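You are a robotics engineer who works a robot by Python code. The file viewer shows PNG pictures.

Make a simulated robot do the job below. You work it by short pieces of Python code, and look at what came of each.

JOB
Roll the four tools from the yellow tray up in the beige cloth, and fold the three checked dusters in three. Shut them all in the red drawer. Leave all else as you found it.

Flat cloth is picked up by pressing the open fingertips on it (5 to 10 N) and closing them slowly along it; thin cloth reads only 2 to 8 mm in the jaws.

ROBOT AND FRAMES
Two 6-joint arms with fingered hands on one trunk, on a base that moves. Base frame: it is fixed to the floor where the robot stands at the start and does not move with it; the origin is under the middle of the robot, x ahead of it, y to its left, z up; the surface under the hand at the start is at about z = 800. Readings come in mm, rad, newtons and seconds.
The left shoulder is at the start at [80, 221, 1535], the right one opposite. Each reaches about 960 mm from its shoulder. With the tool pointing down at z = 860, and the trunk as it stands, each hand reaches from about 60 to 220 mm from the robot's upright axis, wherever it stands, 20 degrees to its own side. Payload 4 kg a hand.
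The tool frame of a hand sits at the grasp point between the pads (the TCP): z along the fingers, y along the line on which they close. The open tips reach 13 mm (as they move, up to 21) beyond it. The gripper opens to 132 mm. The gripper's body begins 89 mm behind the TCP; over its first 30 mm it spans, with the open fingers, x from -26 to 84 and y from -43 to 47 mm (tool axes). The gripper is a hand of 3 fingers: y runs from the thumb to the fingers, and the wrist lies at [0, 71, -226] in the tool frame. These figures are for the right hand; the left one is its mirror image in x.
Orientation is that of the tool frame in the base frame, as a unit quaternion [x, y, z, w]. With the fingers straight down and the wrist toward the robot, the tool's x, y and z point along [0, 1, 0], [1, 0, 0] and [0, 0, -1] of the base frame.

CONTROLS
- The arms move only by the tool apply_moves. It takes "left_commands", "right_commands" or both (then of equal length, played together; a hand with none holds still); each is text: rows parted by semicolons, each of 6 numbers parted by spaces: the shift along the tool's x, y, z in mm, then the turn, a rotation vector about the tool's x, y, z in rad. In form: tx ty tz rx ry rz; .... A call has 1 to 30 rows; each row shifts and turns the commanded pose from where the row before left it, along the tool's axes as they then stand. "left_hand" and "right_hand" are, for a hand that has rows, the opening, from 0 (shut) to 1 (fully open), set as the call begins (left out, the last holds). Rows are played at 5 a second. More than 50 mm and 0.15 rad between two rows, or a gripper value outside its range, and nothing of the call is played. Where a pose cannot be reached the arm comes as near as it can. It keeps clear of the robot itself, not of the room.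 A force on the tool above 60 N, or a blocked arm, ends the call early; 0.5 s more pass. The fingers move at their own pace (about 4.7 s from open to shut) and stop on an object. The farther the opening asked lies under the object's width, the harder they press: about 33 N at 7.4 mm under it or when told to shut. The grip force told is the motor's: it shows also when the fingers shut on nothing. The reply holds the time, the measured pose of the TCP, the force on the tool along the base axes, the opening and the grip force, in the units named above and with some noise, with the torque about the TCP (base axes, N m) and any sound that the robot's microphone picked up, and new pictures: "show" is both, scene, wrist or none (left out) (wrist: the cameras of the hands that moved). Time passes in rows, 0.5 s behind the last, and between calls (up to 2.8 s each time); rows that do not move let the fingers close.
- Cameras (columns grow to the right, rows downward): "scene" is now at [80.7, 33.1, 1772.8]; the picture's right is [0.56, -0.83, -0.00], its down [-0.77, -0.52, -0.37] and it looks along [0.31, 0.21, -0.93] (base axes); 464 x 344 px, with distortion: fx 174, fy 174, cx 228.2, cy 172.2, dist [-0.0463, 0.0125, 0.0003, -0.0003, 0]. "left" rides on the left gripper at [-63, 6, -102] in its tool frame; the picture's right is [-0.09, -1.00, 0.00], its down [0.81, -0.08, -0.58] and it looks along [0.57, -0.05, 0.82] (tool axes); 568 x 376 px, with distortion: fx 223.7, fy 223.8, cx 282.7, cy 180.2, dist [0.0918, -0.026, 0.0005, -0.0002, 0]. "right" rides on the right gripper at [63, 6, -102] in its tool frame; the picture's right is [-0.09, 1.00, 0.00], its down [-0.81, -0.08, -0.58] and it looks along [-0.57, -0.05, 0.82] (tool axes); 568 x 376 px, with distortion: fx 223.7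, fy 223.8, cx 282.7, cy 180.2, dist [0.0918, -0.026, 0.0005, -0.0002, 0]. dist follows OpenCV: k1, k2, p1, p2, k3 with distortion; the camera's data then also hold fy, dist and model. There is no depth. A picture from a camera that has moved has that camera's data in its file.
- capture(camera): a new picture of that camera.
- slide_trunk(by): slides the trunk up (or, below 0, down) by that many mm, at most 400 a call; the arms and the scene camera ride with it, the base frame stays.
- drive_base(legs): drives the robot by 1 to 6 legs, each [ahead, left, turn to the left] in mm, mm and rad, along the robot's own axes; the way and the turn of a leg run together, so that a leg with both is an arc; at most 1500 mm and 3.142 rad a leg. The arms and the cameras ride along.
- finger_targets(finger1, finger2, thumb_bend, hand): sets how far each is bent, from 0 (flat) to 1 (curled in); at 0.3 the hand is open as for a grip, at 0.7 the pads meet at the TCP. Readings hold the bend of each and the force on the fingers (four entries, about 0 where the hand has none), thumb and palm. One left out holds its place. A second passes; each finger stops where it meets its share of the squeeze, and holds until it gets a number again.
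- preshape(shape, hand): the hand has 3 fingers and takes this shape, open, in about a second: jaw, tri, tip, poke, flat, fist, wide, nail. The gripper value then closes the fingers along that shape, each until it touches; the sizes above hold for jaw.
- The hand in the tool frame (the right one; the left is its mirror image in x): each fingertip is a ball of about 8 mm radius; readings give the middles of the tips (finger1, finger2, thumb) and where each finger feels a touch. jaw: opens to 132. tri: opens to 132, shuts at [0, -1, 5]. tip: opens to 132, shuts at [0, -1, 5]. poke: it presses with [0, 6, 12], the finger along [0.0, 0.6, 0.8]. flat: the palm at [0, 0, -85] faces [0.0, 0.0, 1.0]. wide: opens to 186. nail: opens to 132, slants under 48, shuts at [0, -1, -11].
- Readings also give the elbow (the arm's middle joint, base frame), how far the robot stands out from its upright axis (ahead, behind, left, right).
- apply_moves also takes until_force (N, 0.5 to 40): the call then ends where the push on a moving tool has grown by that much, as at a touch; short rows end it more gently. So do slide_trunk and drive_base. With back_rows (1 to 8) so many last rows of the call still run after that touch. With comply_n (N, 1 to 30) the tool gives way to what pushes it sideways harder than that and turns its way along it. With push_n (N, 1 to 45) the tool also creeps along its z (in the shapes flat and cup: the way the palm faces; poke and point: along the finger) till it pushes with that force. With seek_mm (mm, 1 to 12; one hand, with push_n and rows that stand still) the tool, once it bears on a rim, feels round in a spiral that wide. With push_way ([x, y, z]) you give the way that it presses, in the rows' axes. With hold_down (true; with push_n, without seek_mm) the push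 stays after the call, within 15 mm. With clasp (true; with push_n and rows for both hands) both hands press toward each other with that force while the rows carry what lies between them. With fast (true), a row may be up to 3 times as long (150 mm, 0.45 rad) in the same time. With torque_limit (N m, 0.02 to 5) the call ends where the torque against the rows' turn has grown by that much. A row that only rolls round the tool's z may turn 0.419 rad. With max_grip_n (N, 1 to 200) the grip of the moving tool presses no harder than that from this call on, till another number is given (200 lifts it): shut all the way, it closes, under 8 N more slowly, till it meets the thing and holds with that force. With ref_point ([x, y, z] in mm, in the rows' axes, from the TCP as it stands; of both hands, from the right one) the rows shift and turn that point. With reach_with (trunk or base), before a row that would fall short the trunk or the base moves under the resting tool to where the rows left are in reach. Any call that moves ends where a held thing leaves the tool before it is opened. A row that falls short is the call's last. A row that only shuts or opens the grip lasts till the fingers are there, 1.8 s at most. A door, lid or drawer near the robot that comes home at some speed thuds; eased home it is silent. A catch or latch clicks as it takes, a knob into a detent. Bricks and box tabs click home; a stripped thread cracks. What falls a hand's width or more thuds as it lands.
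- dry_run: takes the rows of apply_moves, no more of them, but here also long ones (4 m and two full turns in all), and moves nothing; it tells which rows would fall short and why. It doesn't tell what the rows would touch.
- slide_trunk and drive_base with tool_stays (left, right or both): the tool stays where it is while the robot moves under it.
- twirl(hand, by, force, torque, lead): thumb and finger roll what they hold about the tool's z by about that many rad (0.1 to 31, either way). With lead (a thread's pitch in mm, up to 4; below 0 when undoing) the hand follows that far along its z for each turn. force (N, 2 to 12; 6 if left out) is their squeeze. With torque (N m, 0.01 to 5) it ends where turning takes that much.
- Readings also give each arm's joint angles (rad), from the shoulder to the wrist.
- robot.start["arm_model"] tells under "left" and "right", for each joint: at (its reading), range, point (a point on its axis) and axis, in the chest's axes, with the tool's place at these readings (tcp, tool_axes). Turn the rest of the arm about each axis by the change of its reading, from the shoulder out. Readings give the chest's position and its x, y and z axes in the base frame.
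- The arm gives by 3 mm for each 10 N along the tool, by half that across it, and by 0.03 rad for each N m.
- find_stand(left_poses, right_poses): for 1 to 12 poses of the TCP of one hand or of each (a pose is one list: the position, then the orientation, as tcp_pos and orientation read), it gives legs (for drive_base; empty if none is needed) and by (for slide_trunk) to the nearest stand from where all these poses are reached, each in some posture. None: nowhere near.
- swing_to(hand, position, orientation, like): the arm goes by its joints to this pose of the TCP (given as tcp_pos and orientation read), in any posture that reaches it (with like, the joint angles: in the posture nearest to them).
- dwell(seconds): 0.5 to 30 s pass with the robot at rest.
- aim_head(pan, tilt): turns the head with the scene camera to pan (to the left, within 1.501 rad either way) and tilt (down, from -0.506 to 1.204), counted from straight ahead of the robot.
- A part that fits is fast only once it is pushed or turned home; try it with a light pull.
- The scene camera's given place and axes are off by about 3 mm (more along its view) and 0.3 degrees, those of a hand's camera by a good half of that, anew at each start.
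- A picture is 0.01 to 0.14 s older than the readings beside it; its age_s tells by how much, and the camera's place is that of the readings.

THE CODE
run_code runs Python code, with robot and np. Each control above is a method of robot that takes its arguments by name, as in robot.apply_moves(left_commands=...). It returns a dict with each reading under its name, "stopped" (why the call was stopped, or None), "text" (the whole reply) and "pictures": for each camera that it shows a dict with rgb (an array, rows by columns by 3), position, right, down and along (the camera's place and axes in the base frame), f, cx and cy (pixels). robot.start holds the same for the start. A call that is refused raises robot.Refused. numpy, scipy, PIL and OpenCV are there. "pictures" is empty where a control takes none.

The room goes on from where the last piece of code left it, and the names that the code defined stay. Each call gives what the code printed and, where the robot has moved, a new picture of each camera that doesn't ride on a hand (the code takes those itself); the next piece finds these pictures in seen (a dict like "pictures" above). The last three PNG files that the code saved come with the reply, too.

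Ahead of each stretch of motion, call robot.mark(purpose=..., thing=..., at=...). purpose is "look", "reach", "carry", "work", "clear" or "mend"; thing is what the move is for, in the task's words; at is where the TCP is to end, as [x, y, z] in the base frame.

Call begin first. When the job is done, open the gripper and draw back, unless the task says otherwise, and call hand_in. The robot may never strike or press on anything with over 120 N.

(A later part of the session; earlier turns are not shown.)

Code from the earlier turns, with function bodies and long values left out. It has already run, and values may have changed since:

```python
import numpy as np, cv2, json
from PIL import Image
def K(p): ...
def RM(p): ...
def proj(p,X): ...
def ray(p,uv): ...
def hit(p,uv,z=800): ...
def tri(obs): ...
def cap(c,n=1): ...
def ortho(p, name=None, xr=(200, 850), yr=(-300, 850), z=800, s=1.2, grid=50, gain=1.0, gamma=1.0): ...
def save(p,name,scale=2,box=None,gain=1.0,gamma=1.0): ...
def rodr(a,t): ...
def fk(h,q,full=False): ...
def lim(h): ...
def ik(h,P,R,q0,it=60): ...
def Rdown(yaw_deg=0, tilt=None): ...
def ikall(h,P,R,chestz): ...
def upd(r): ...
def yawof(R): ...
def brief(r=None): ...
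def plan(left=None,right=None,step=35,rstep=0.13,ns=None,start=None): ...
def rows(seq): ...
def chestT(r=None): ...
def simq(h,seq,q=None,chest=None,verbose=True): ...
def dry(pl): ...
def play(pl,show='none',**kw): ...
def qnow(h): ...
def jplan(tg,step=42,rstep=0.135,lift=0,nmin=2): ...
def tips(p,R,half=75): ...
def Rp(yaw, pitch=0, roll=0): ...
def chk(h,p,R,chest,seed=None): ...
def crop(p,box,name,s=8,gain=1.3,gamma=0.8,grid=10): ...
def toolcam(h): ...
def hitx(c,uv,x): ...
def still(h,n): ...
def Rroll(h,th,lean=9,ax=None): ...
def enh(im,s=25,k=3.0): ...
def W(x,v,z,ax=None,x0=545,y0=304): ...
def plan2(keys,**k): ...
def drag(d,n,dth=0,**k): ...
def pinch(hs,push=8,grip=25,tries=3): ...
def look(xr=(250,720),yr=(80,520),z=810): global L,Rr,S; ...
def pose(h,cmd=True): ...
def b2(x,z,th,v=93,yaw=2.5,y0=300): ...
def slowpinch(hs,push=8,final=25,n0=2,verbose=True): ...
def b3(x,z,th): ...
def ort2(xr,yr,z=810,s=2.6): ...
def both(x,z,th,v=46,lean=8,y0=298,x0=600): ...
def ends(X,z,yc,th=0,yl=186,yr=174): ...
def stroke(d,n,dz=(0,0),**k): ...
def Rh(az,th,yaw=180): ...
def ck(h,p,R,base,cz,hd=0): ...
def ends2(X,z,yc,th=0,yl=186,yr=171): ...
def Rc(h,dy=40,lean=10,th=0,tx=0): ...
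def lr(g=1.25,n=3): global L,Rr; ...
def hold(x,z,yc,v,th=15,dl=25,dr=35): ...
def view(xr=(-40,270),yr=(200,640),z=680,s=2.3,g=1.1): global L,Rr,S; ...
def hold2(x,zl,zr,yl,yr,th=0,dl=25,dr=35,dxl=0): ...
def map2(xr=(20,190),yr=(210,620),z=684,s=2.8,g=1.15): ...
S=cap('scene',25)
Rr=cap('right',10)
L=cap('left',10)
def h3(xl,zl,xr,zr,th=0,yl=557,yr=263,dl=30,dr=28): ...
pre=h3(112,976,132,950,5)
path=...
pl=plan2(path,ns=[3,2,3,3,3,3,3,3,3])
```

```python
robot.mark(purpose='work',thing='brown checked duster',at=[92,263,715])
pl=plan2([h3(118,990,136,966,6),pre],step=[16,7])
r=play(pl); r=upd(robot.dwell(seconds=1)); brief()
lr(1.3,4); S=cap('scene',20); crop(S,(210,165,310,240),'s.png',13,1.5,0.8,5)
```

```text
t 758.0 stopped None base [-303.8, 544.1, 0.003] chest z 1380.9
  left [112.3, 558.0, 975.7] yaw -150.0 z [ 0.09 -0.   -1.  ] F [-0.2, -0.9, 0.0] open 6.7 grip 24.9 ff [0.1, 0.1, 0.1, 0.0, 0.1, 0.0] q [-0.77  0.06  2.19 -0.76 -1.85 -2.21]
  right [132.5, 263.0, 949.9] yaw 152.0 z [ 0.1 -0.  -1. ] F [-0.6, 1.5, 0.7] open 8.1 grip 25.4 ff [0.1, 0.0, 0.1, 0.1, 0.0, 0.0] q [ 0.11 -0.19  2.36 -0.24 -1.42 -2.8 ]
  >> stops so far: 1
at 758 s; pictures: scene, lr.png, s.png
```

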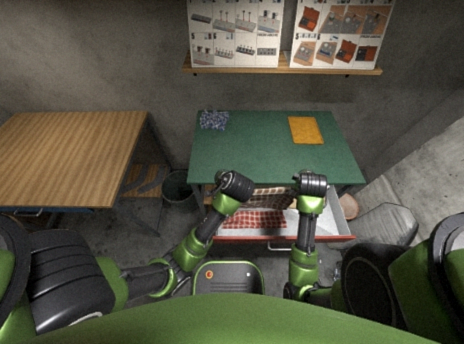

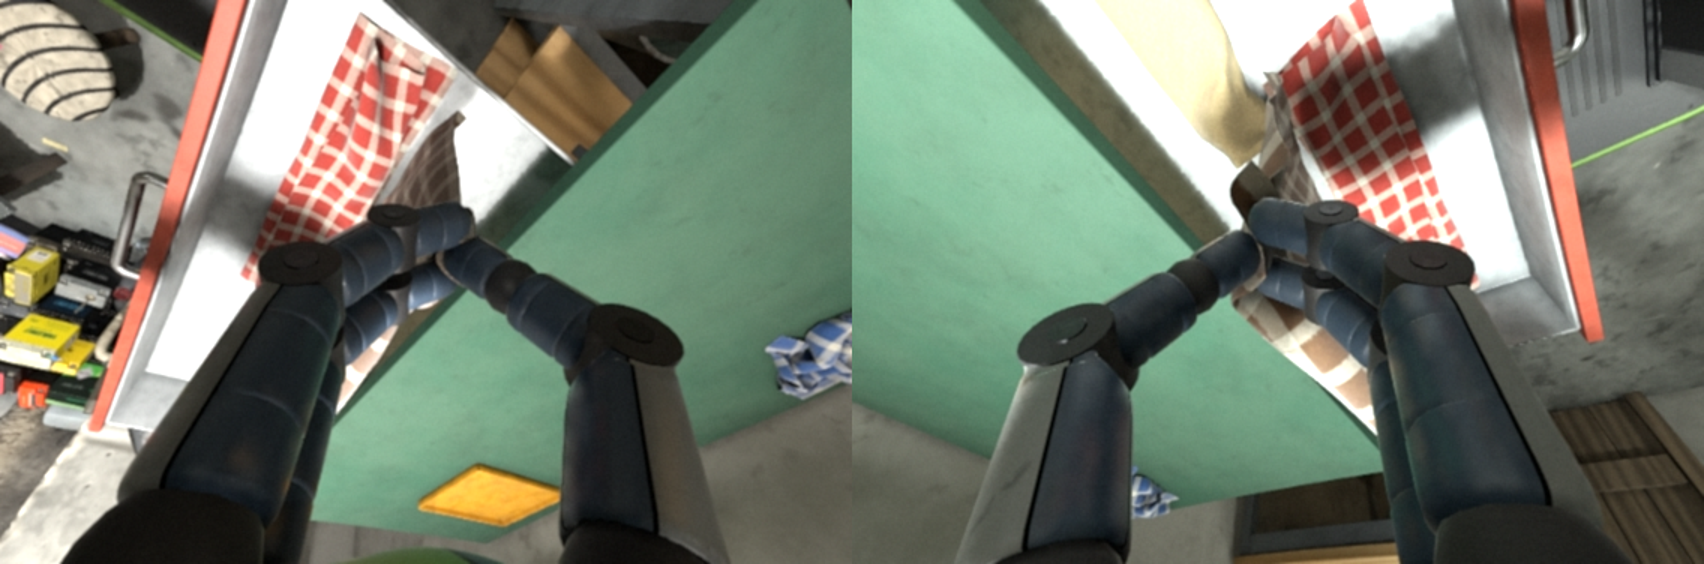

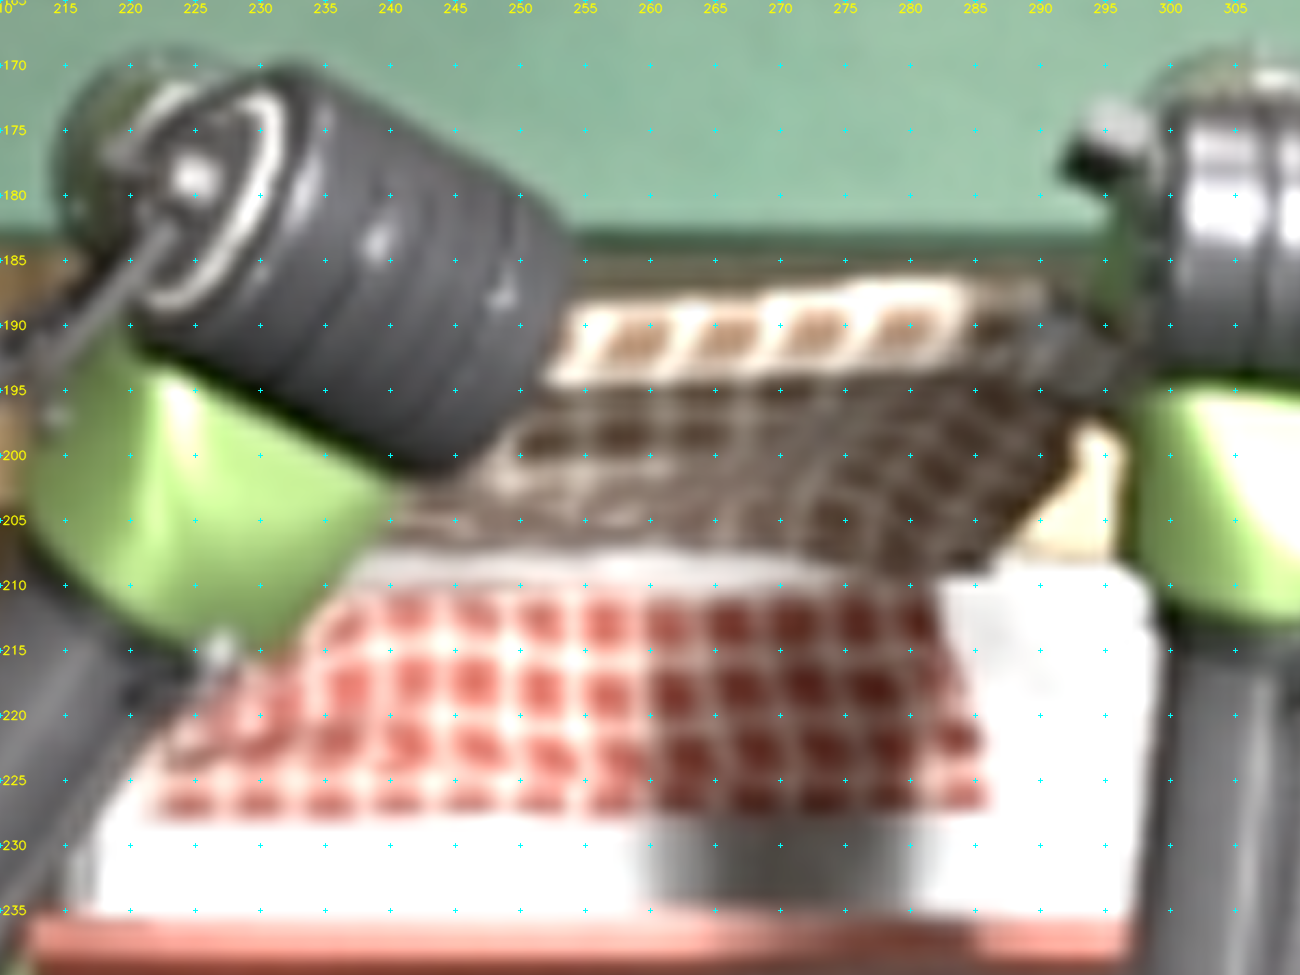

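```python
kw=dict(yl=556.5,yr=264.5)
pl=plan2([h3(107,956,127,930,4,**kw),h3(80,929,96,903,2,**kw),h3(38,890,48,863,0,**kw),h3(-2,851,5,825,0,**kw)],step=[8,10,12,12])
r=play(pl); brief()
view(xr=(-20,250),yr=(200,640),z=688)
crop(S,(210,165,310,240),'s.png',13,1.5,0.8,5)
```

```text
t 763.0 stopped None base [-303.8, 544.1, 0.003] chest z 1380.9
  left [-2.4, 556.6, 851.4] yaw -149.9 z [-0.01  0.01 -1.  ] F [0.0, 0.0, 0.1] open 6.7 grip 24.7 ff [0.0, 0.0, 0.1, 0.0, 0.1, 0.1] q [-1.   -0.21  2.1  -0.72 -1.78 -1.82]
  right [4.5, 265.0, 825.7] yaw 151.7 z [-0. -0. -1.] F [-0.2, 0.6, 0.5] open 8.1 grip 24.7 ff [0.0, 0.1, 0.0, 0.0, 0.0, 0.1] q [ 0.16 -0.59  2.28 -0.25 -1.04 -2.75]
  >> left joints allow a turn about the tool's z of: [1.047, -0.349]
  >> right joints allow a turn about the tool's z of: [1.396, 0.0]
  >> stops so far: 1
at 763 s; pictures: scene, o2.png, lr.png, s.png
```

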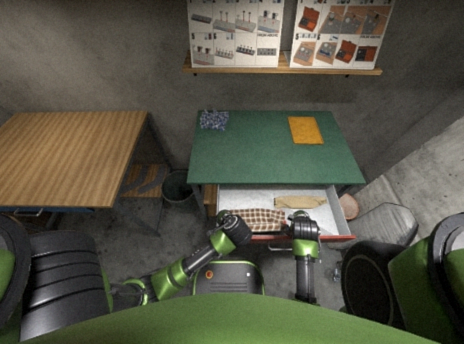

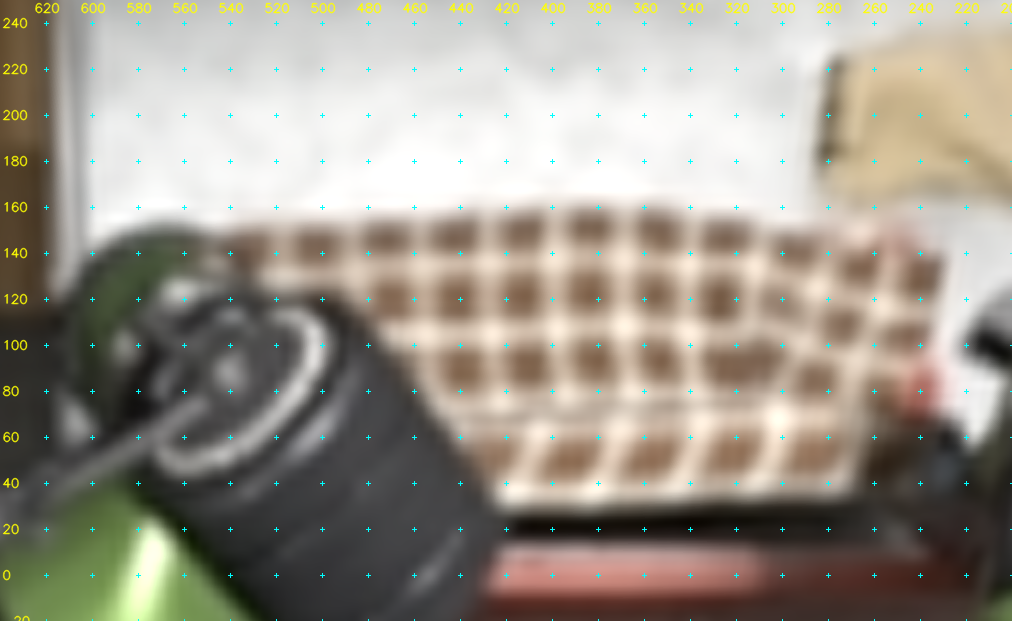

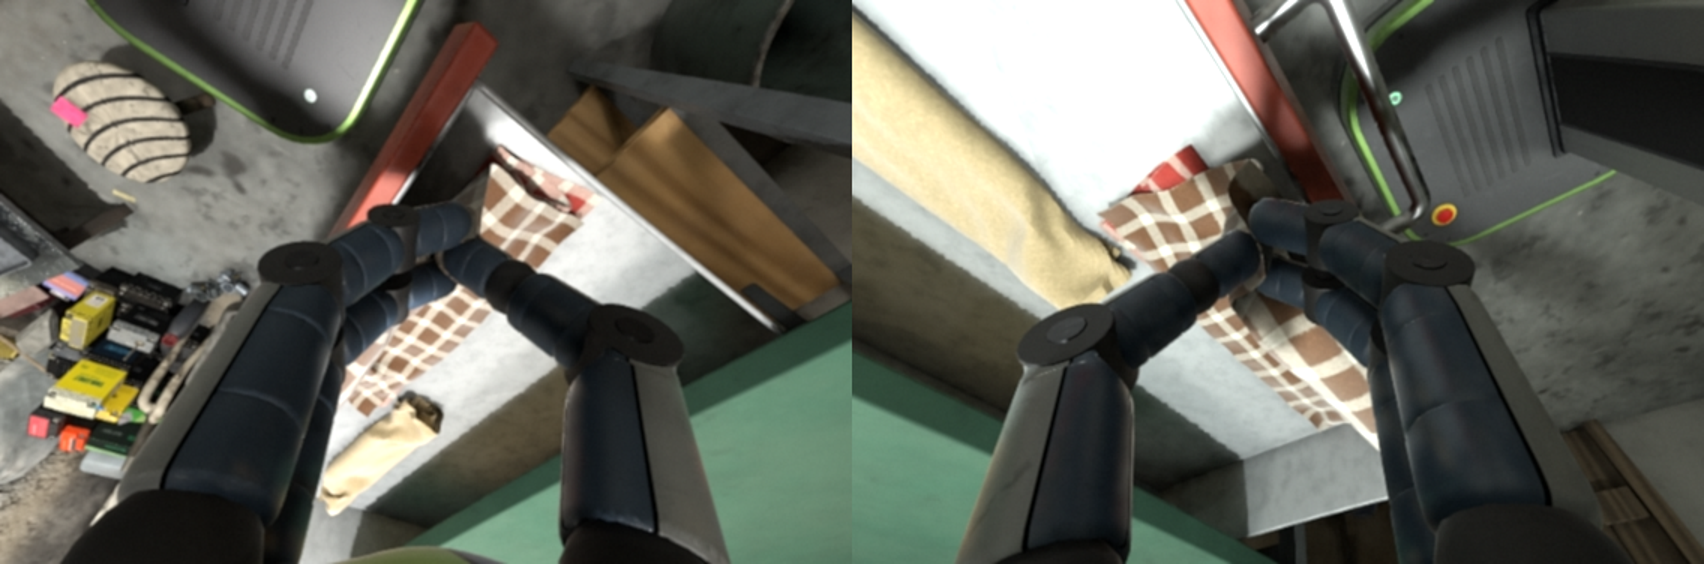

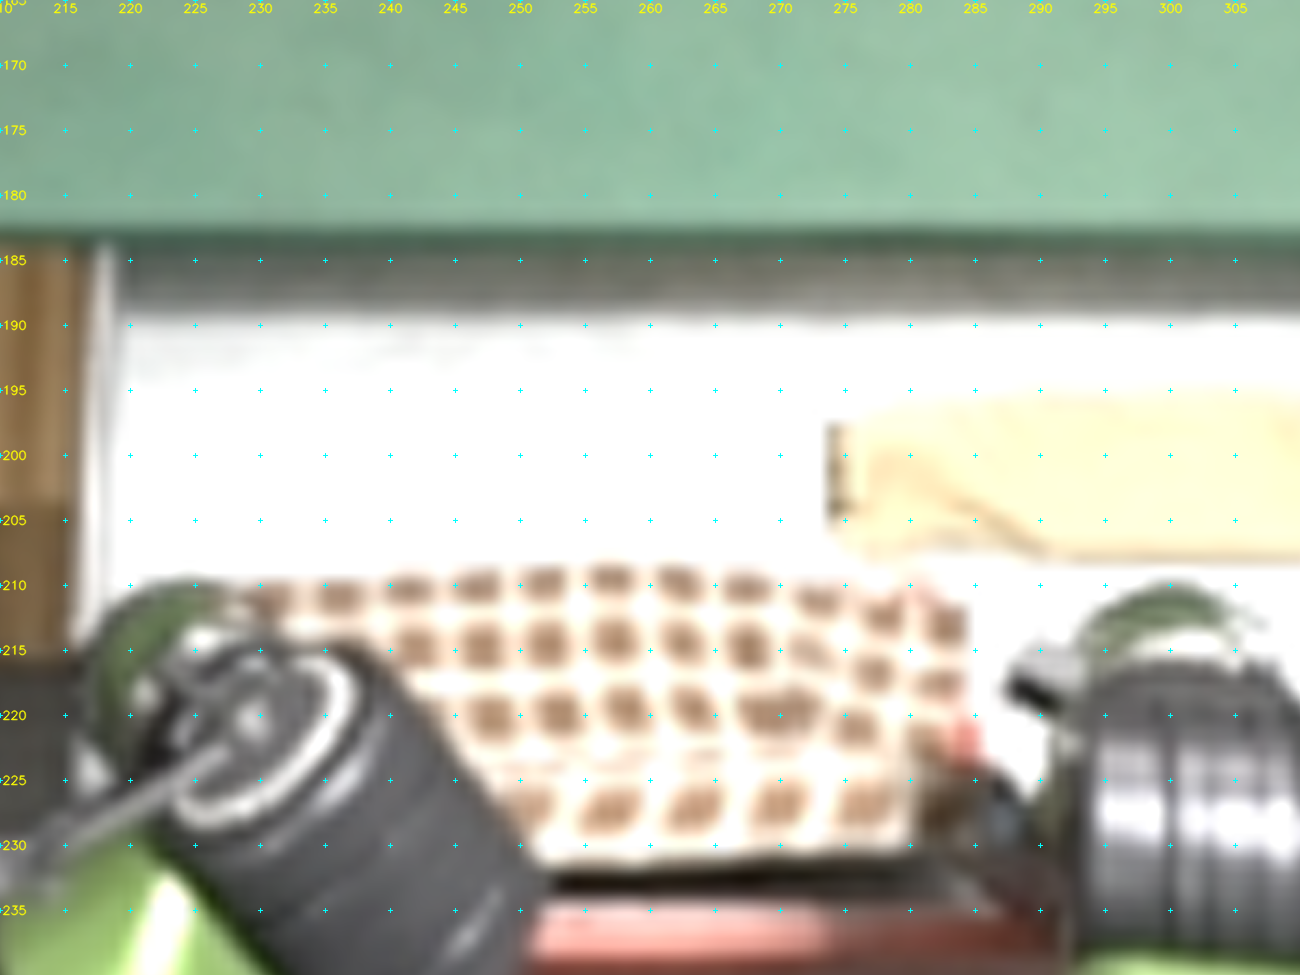

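```python
pl=plan2([h3(40,850,46,824,0,**kw),h3(98,798,106,772,0,**kw),h3(128,767,143,741,0,**kw)],step=[12,12,10])
r=play(pl); brief()
view(xr=(-20,250),yr=(200,640),z=694)
a=ortho(Rr,None,xr=(0,200),yr=(200,630),z=694,s=2.6,grid=20,gain=1.2); b=ortho(L,None,xr=(0,200),yr=(200,630),z=694,s=2.6,grid=20,gain=1.2)
Image.fromarray(np.vstack([b,a])).save('o.png')
```

```text
t 766.7 stopped None base [-303.7, 544.1, 0.003] chest z 1380.9
  left [129.0, 556.1, 766.7] yaw -150.4 z [ 0. -0. -1.] F [-0.8, -0.1, 0.3] open 6.7 grip 24.6 ff [0.1, 0.0, 0.0, 0.0, 0.0, 0.1] q [-0.7  -0.01  1.65 -0.66 -1.4  -1.89]
  right [142.9, 264.4, 740.4] yaw 151.7 z [-0. -0. -1.] F [-0.6, 0.7, 0.3] open 8.1 grip 25.4 ff [0.0, 0.0, 0.0, 0.0, 0.1, 0.0] q [ 0.09 -0.2   1.77 -0.32 -0.94 -2.63]
  >> left joints allow a turn about the tool's z of: [0.873, -1.047]
  >> right joints allow a turn about the tool's z of: [1.745, -0.175]
  >> stops so far: 1
at 767 s; pictures: scene, o2.png, lr.png, o.png
```

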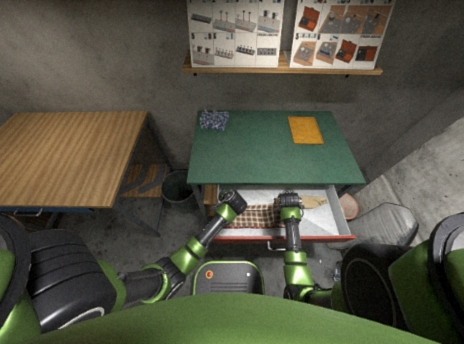

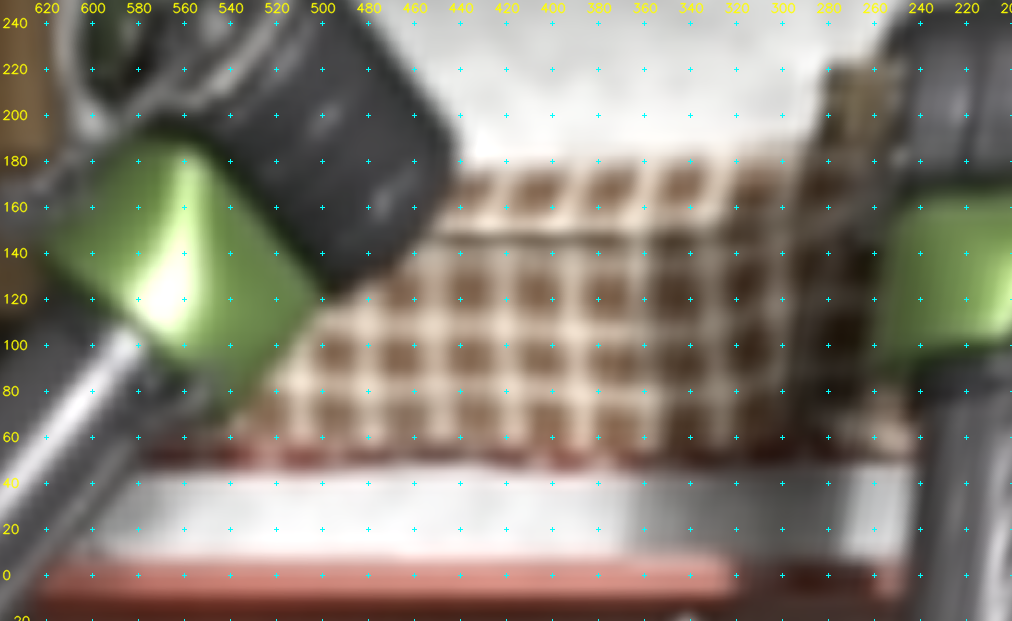

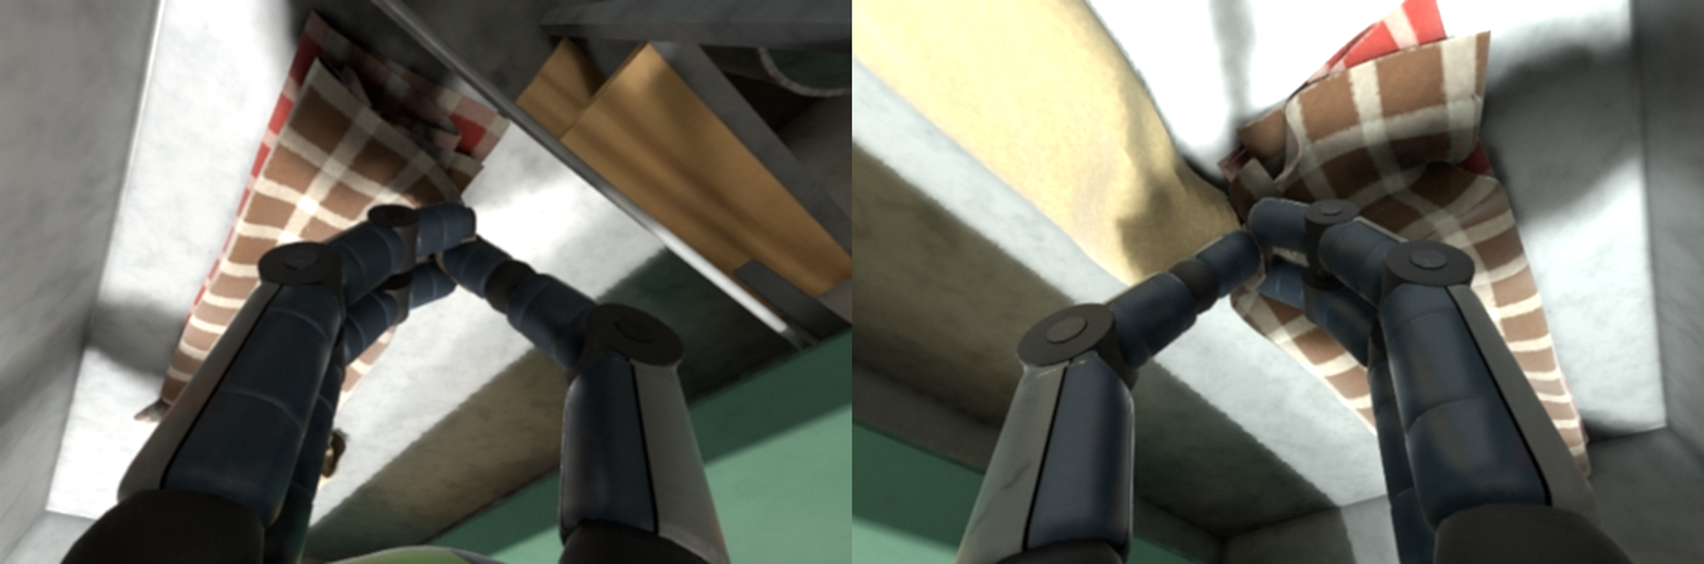

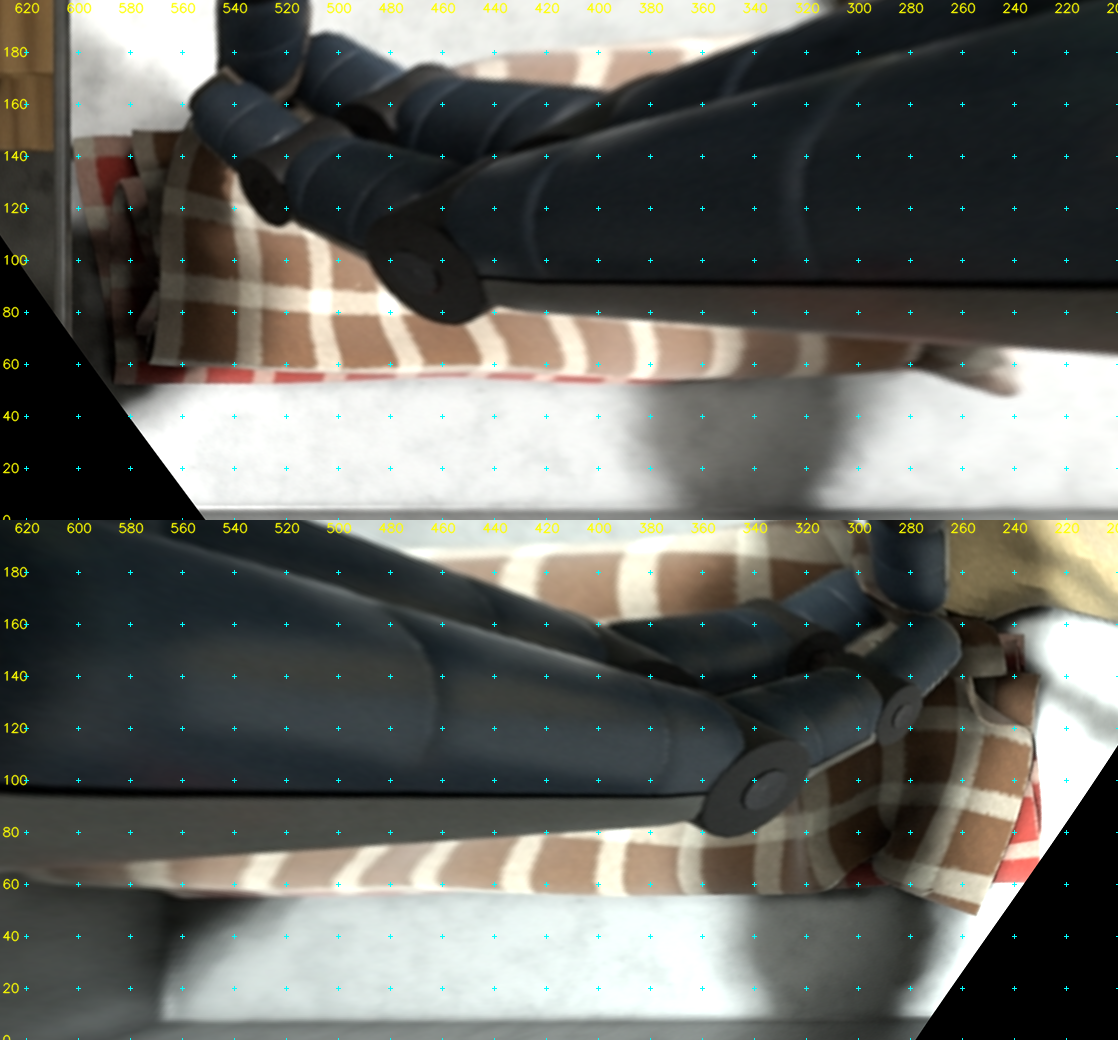

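```python
pl=plan2([h3(122,743,134,725,0,**kw),h3(90,720,104,718,0,**kw),h3(72,716,88,716,0,**kw)],step=[8,9,7])
r=play(pl); brief()
view(xr=(-20,250),yr=(200,640),z=697)
a=ortho(Rr,None,xr=(0,200),yr=(200,630),z=697,s=2.6,grid=20,gain=1.2); b=ortho(L,None,xr=(0,200),yr=(200,630),z=697,s=2.6,grid=20,gain=1.2)
Image.fromarray(np.vstack([b,a])).save('o.png')
```

```text
t 769.6 stopped None base [-303.8, 544.1, 0.003] chest z 1380.9
  left [71.3, 557.0, 716.3] yaw -149.9 z [ 0. -0. -1.] F [0.0, 0.1, 0.0] open 6.7 grip 25.4 ff [0.0, 0.0, 0.1, 0.0, 0.0, 0.0] q [-0.81 -0.1   1.6  -0.69 -1.36 -1.7 ]
  right [88.3, 263.8, 716.1] yaw 152.3 z [ 0.  0. -1.] F [-0.2, 0.7, 0.2] open 8.1 grip 24.7 ff [0.0, 0.1, 0.0, 0.1, 0.0, 0.1] q [ 0.12 -0.34  1.81 -0.32 -0.83 -2.63]
  >> left joints allow a turn about the tool's z of: [1.047, -1.047]
  >> right joints allow a turn about the tool's z of: [1.92, -0.175]
  >> stops so far: 1
at 770 s; pictures: scene, o2.png, lr.png, o.png
```

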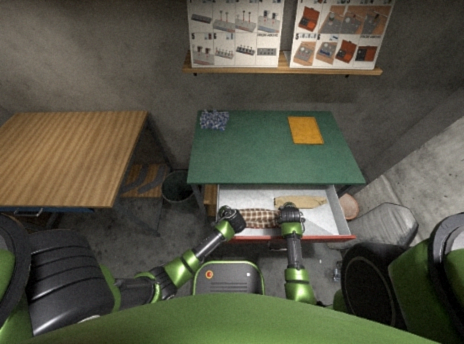

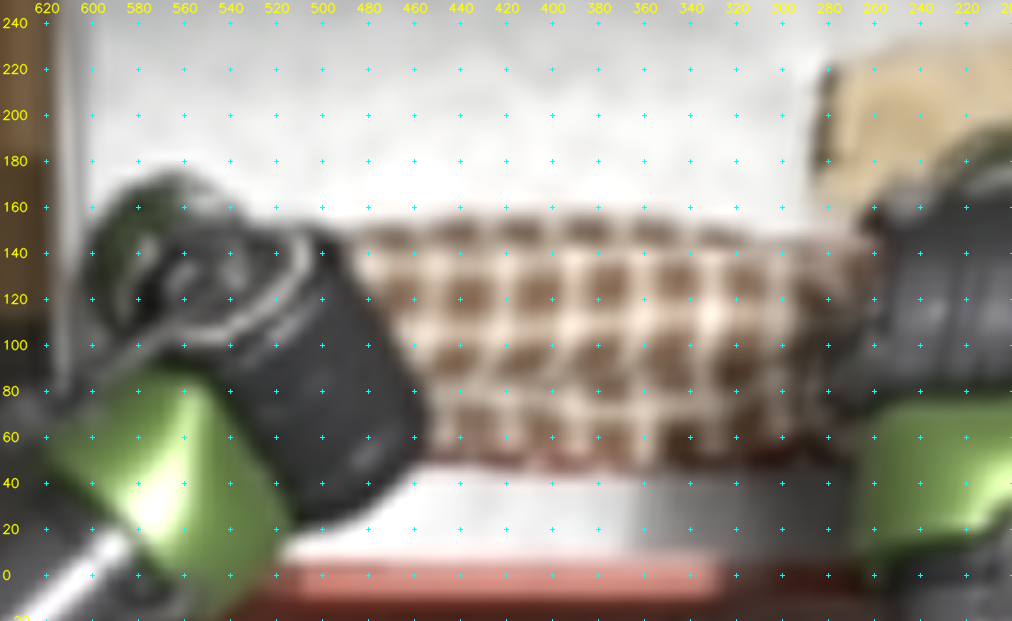

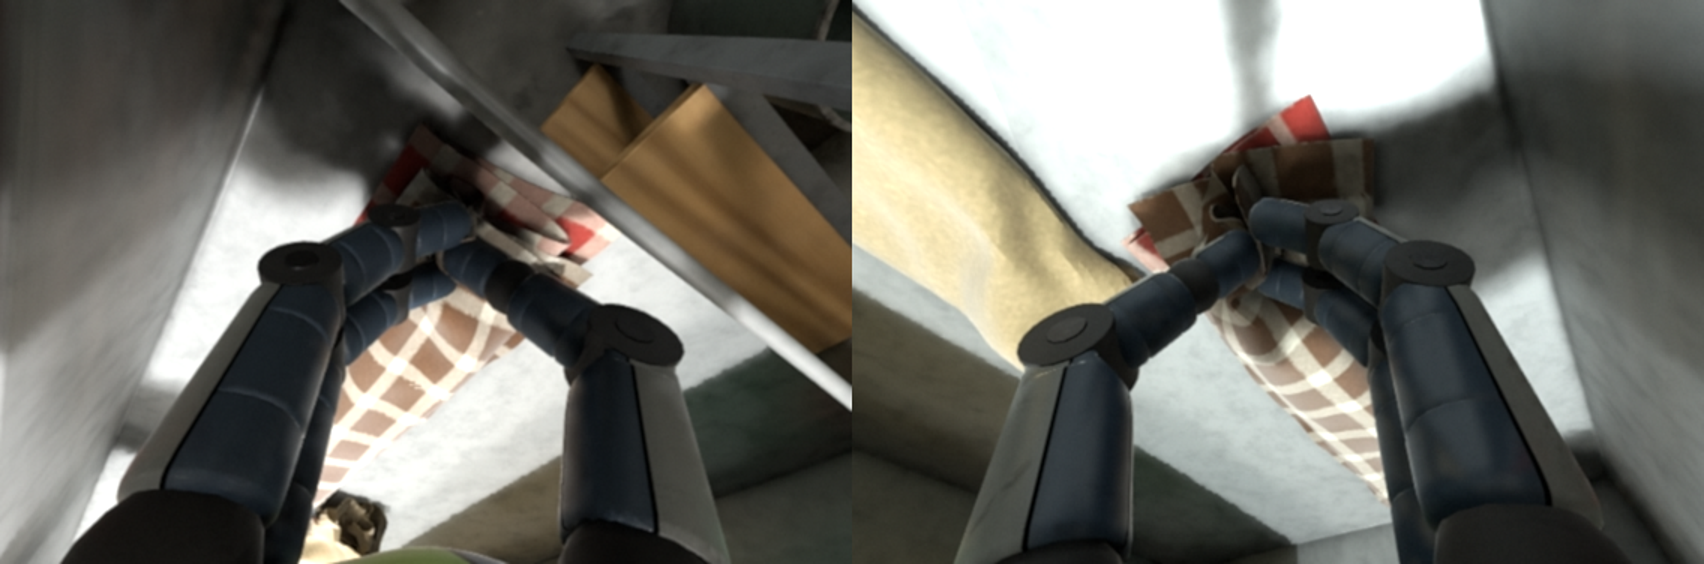

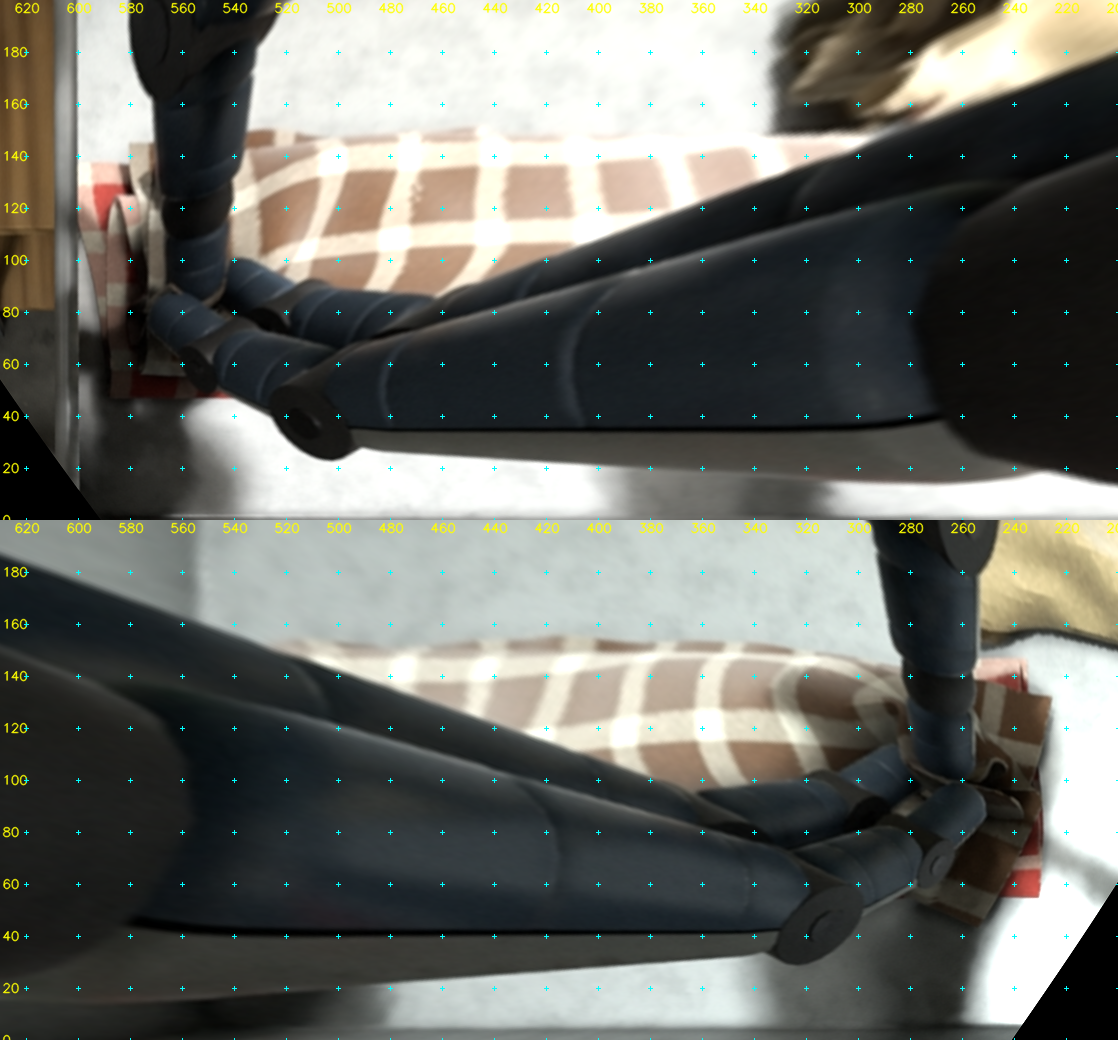

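```python
crop(L,(200,165,400,350),'a.png',6,1.1,0.9,10)
crop(Rr,(220,165,390,350),'b.png',6,1.1,0.9,10)
crop(S,(235,200,295,235),'s.png',22,1.3,0.9,5)
print(L['position'],Rr['position'])
```

```text
[ 33.5 609.1 818.9] [ 54.1 210.8 817.7]
at 770 s; pictures: a.png, b.png, s.png
```

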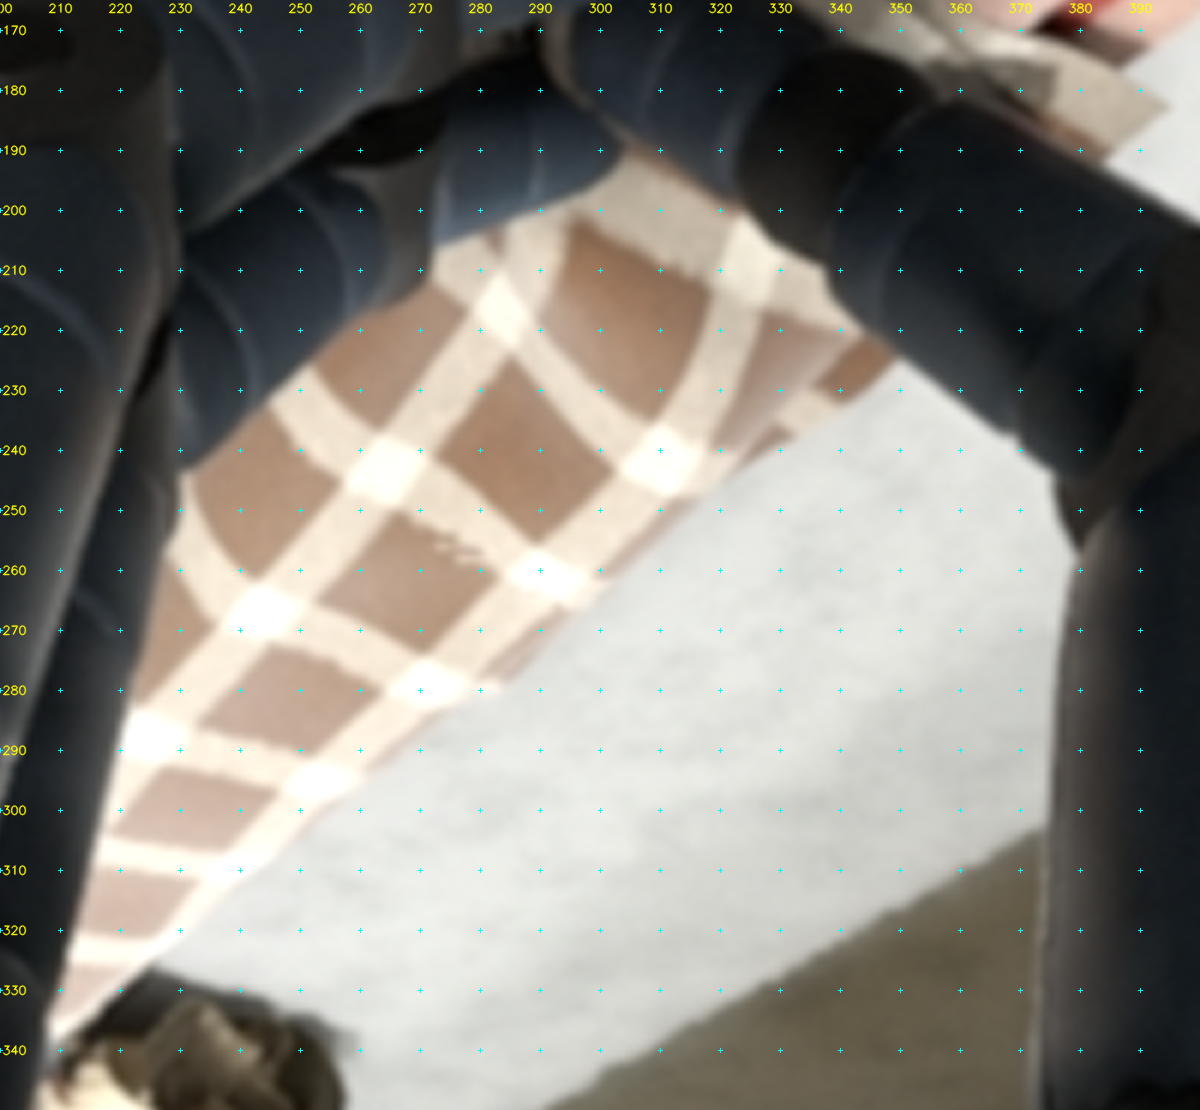

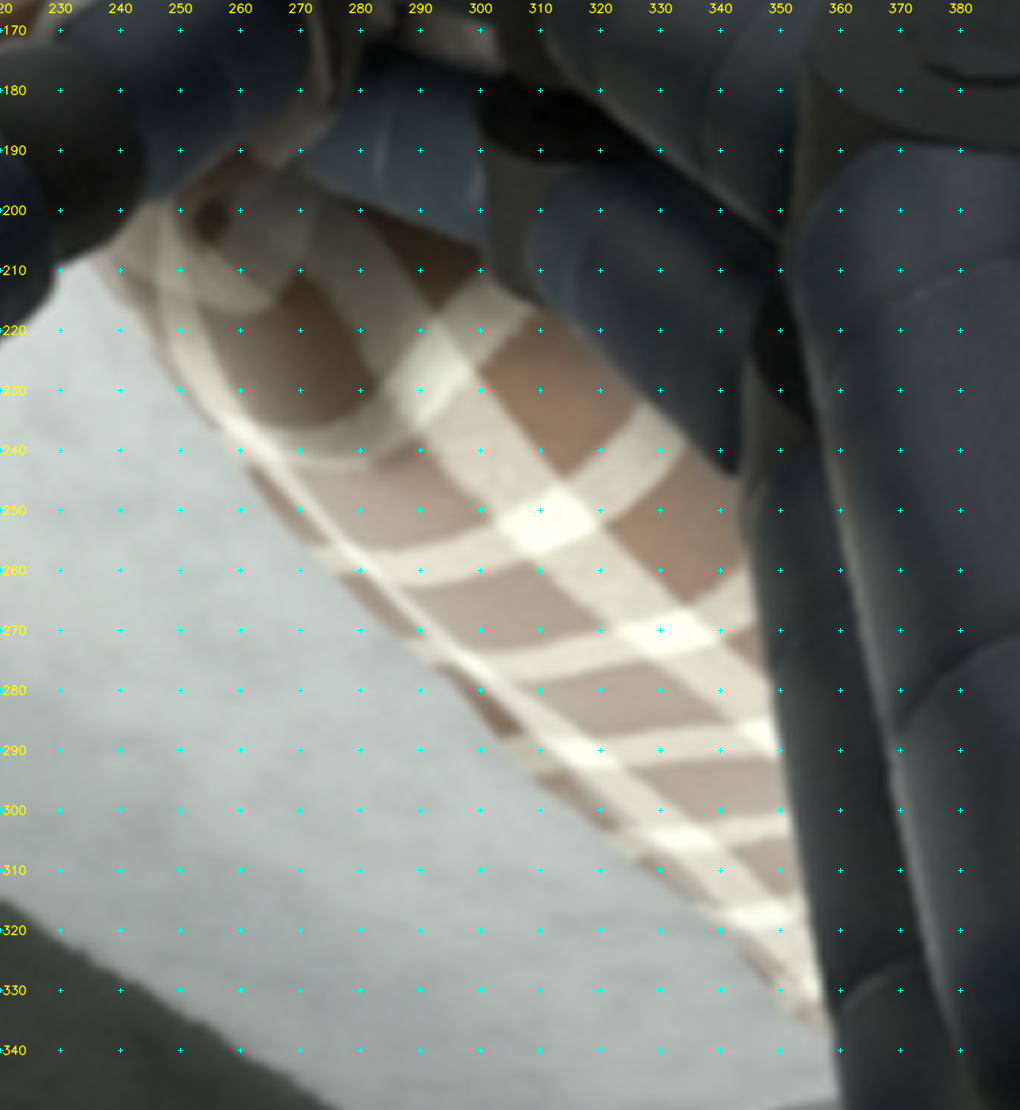

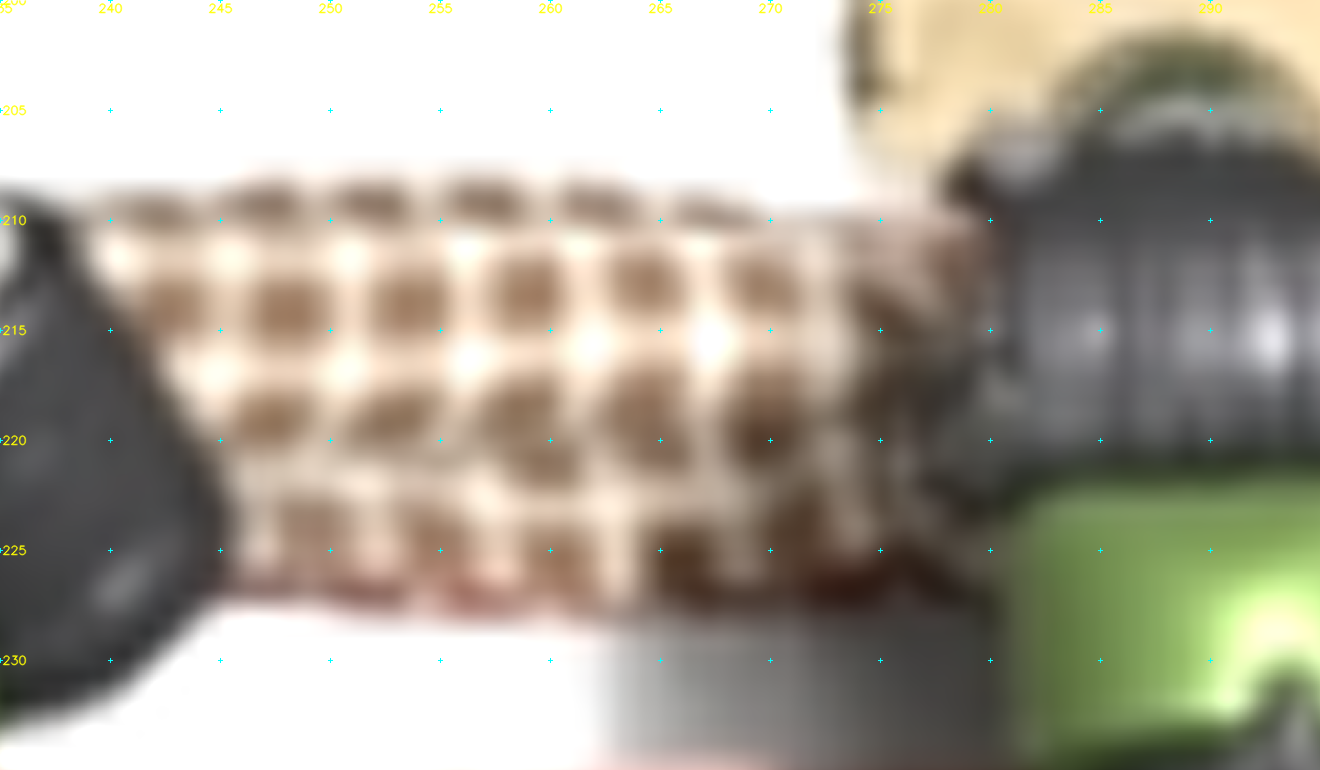

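```python
pl=plan2([h3(60,719,77,719,0,**kw)],ns=[3])
r=play(pl)
robot.mark(purpose='clear',thing='brown checked duster',at=[77,264,860])
r=play(still(['left','right'],6),left_hand=0.25,right_hand=0.3); brief()
pl=plan2([h3(60,745,77,745,0,**kw),h3(70,850,80,850,0,**kw)],step=[7,22])
r=play(pl); brief()
view(xr=(-20,250),yr=(200,640),z=697)
map2(xr=(10,190),yr=(205,620),z=697)
```

```text
t 773.1 stopped None base [-303.8, 544.1, 0.003] chest z 1380.9
  left [60.5, 555.7, 719.0] yaw -149.9 z [ 0. -0. -1.] F [-0.1, -0.1, 0.0] open 33.1 grip 0.1 ff [0.0, 0.0, 0.1, 0.0, 0.1, 0.0] q [-0.84 -0.12  1.63 -0.7  -1.39 -1.69]
  right [76.7, 264.6, 718.8] yaw 152.3 z [-0.01 -0.   -1.  ] F [-0.1, 0.8, 0.6] open 40.3 grip 0.1 ff [0.0, 0.0, 0.0, 0.0, 0.1, 0.0] q [ 0.12 -0.36  1.83 -0.32 -0.84 -2.63]
  >> left joints allow a turn about the tool's z of: [1.047, -1.047]
  >> right joints allow a turn about the tool's z of: [1.92, -0.175]
  >> stops so far: 1
t 775.5 stopped None base [-303.8, 544.1, 0.003] chest z 1380.9
  left [70.1, 557.0, 849.6] yaw -149.9 z [ 0. -0. -1.] F [-0.2, 0.2, -0.2] open 33.1 grip 0.1 ff [0.0, 0.1, 0.1, 0.0, 0.0, 0.1] q [-0.82 -0.1   1.99 -0.68 -1.67 -1.95]
  right [79.7, 264.7, 849.0] yaw 151.7 z [ 0. -0. -1.] F [-0.1, 0.3, 0.0] open 40.3 grip 0.0 ff [0.0, 0.1, 0.0, 0.1, 0.1, 0.0] q [ 0.11 -0.37  2.22 -0.26 -1.2  -2.74]
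  >> left joints allow a turn about the tool's z of: [1.047, -0.524]
  >> right joints allow a turn about the tool's z of: [1.222, -0.175]
  >> stops so far: 1
at 776 s; pictures: scene, o2.png, lr.png, o.png
```

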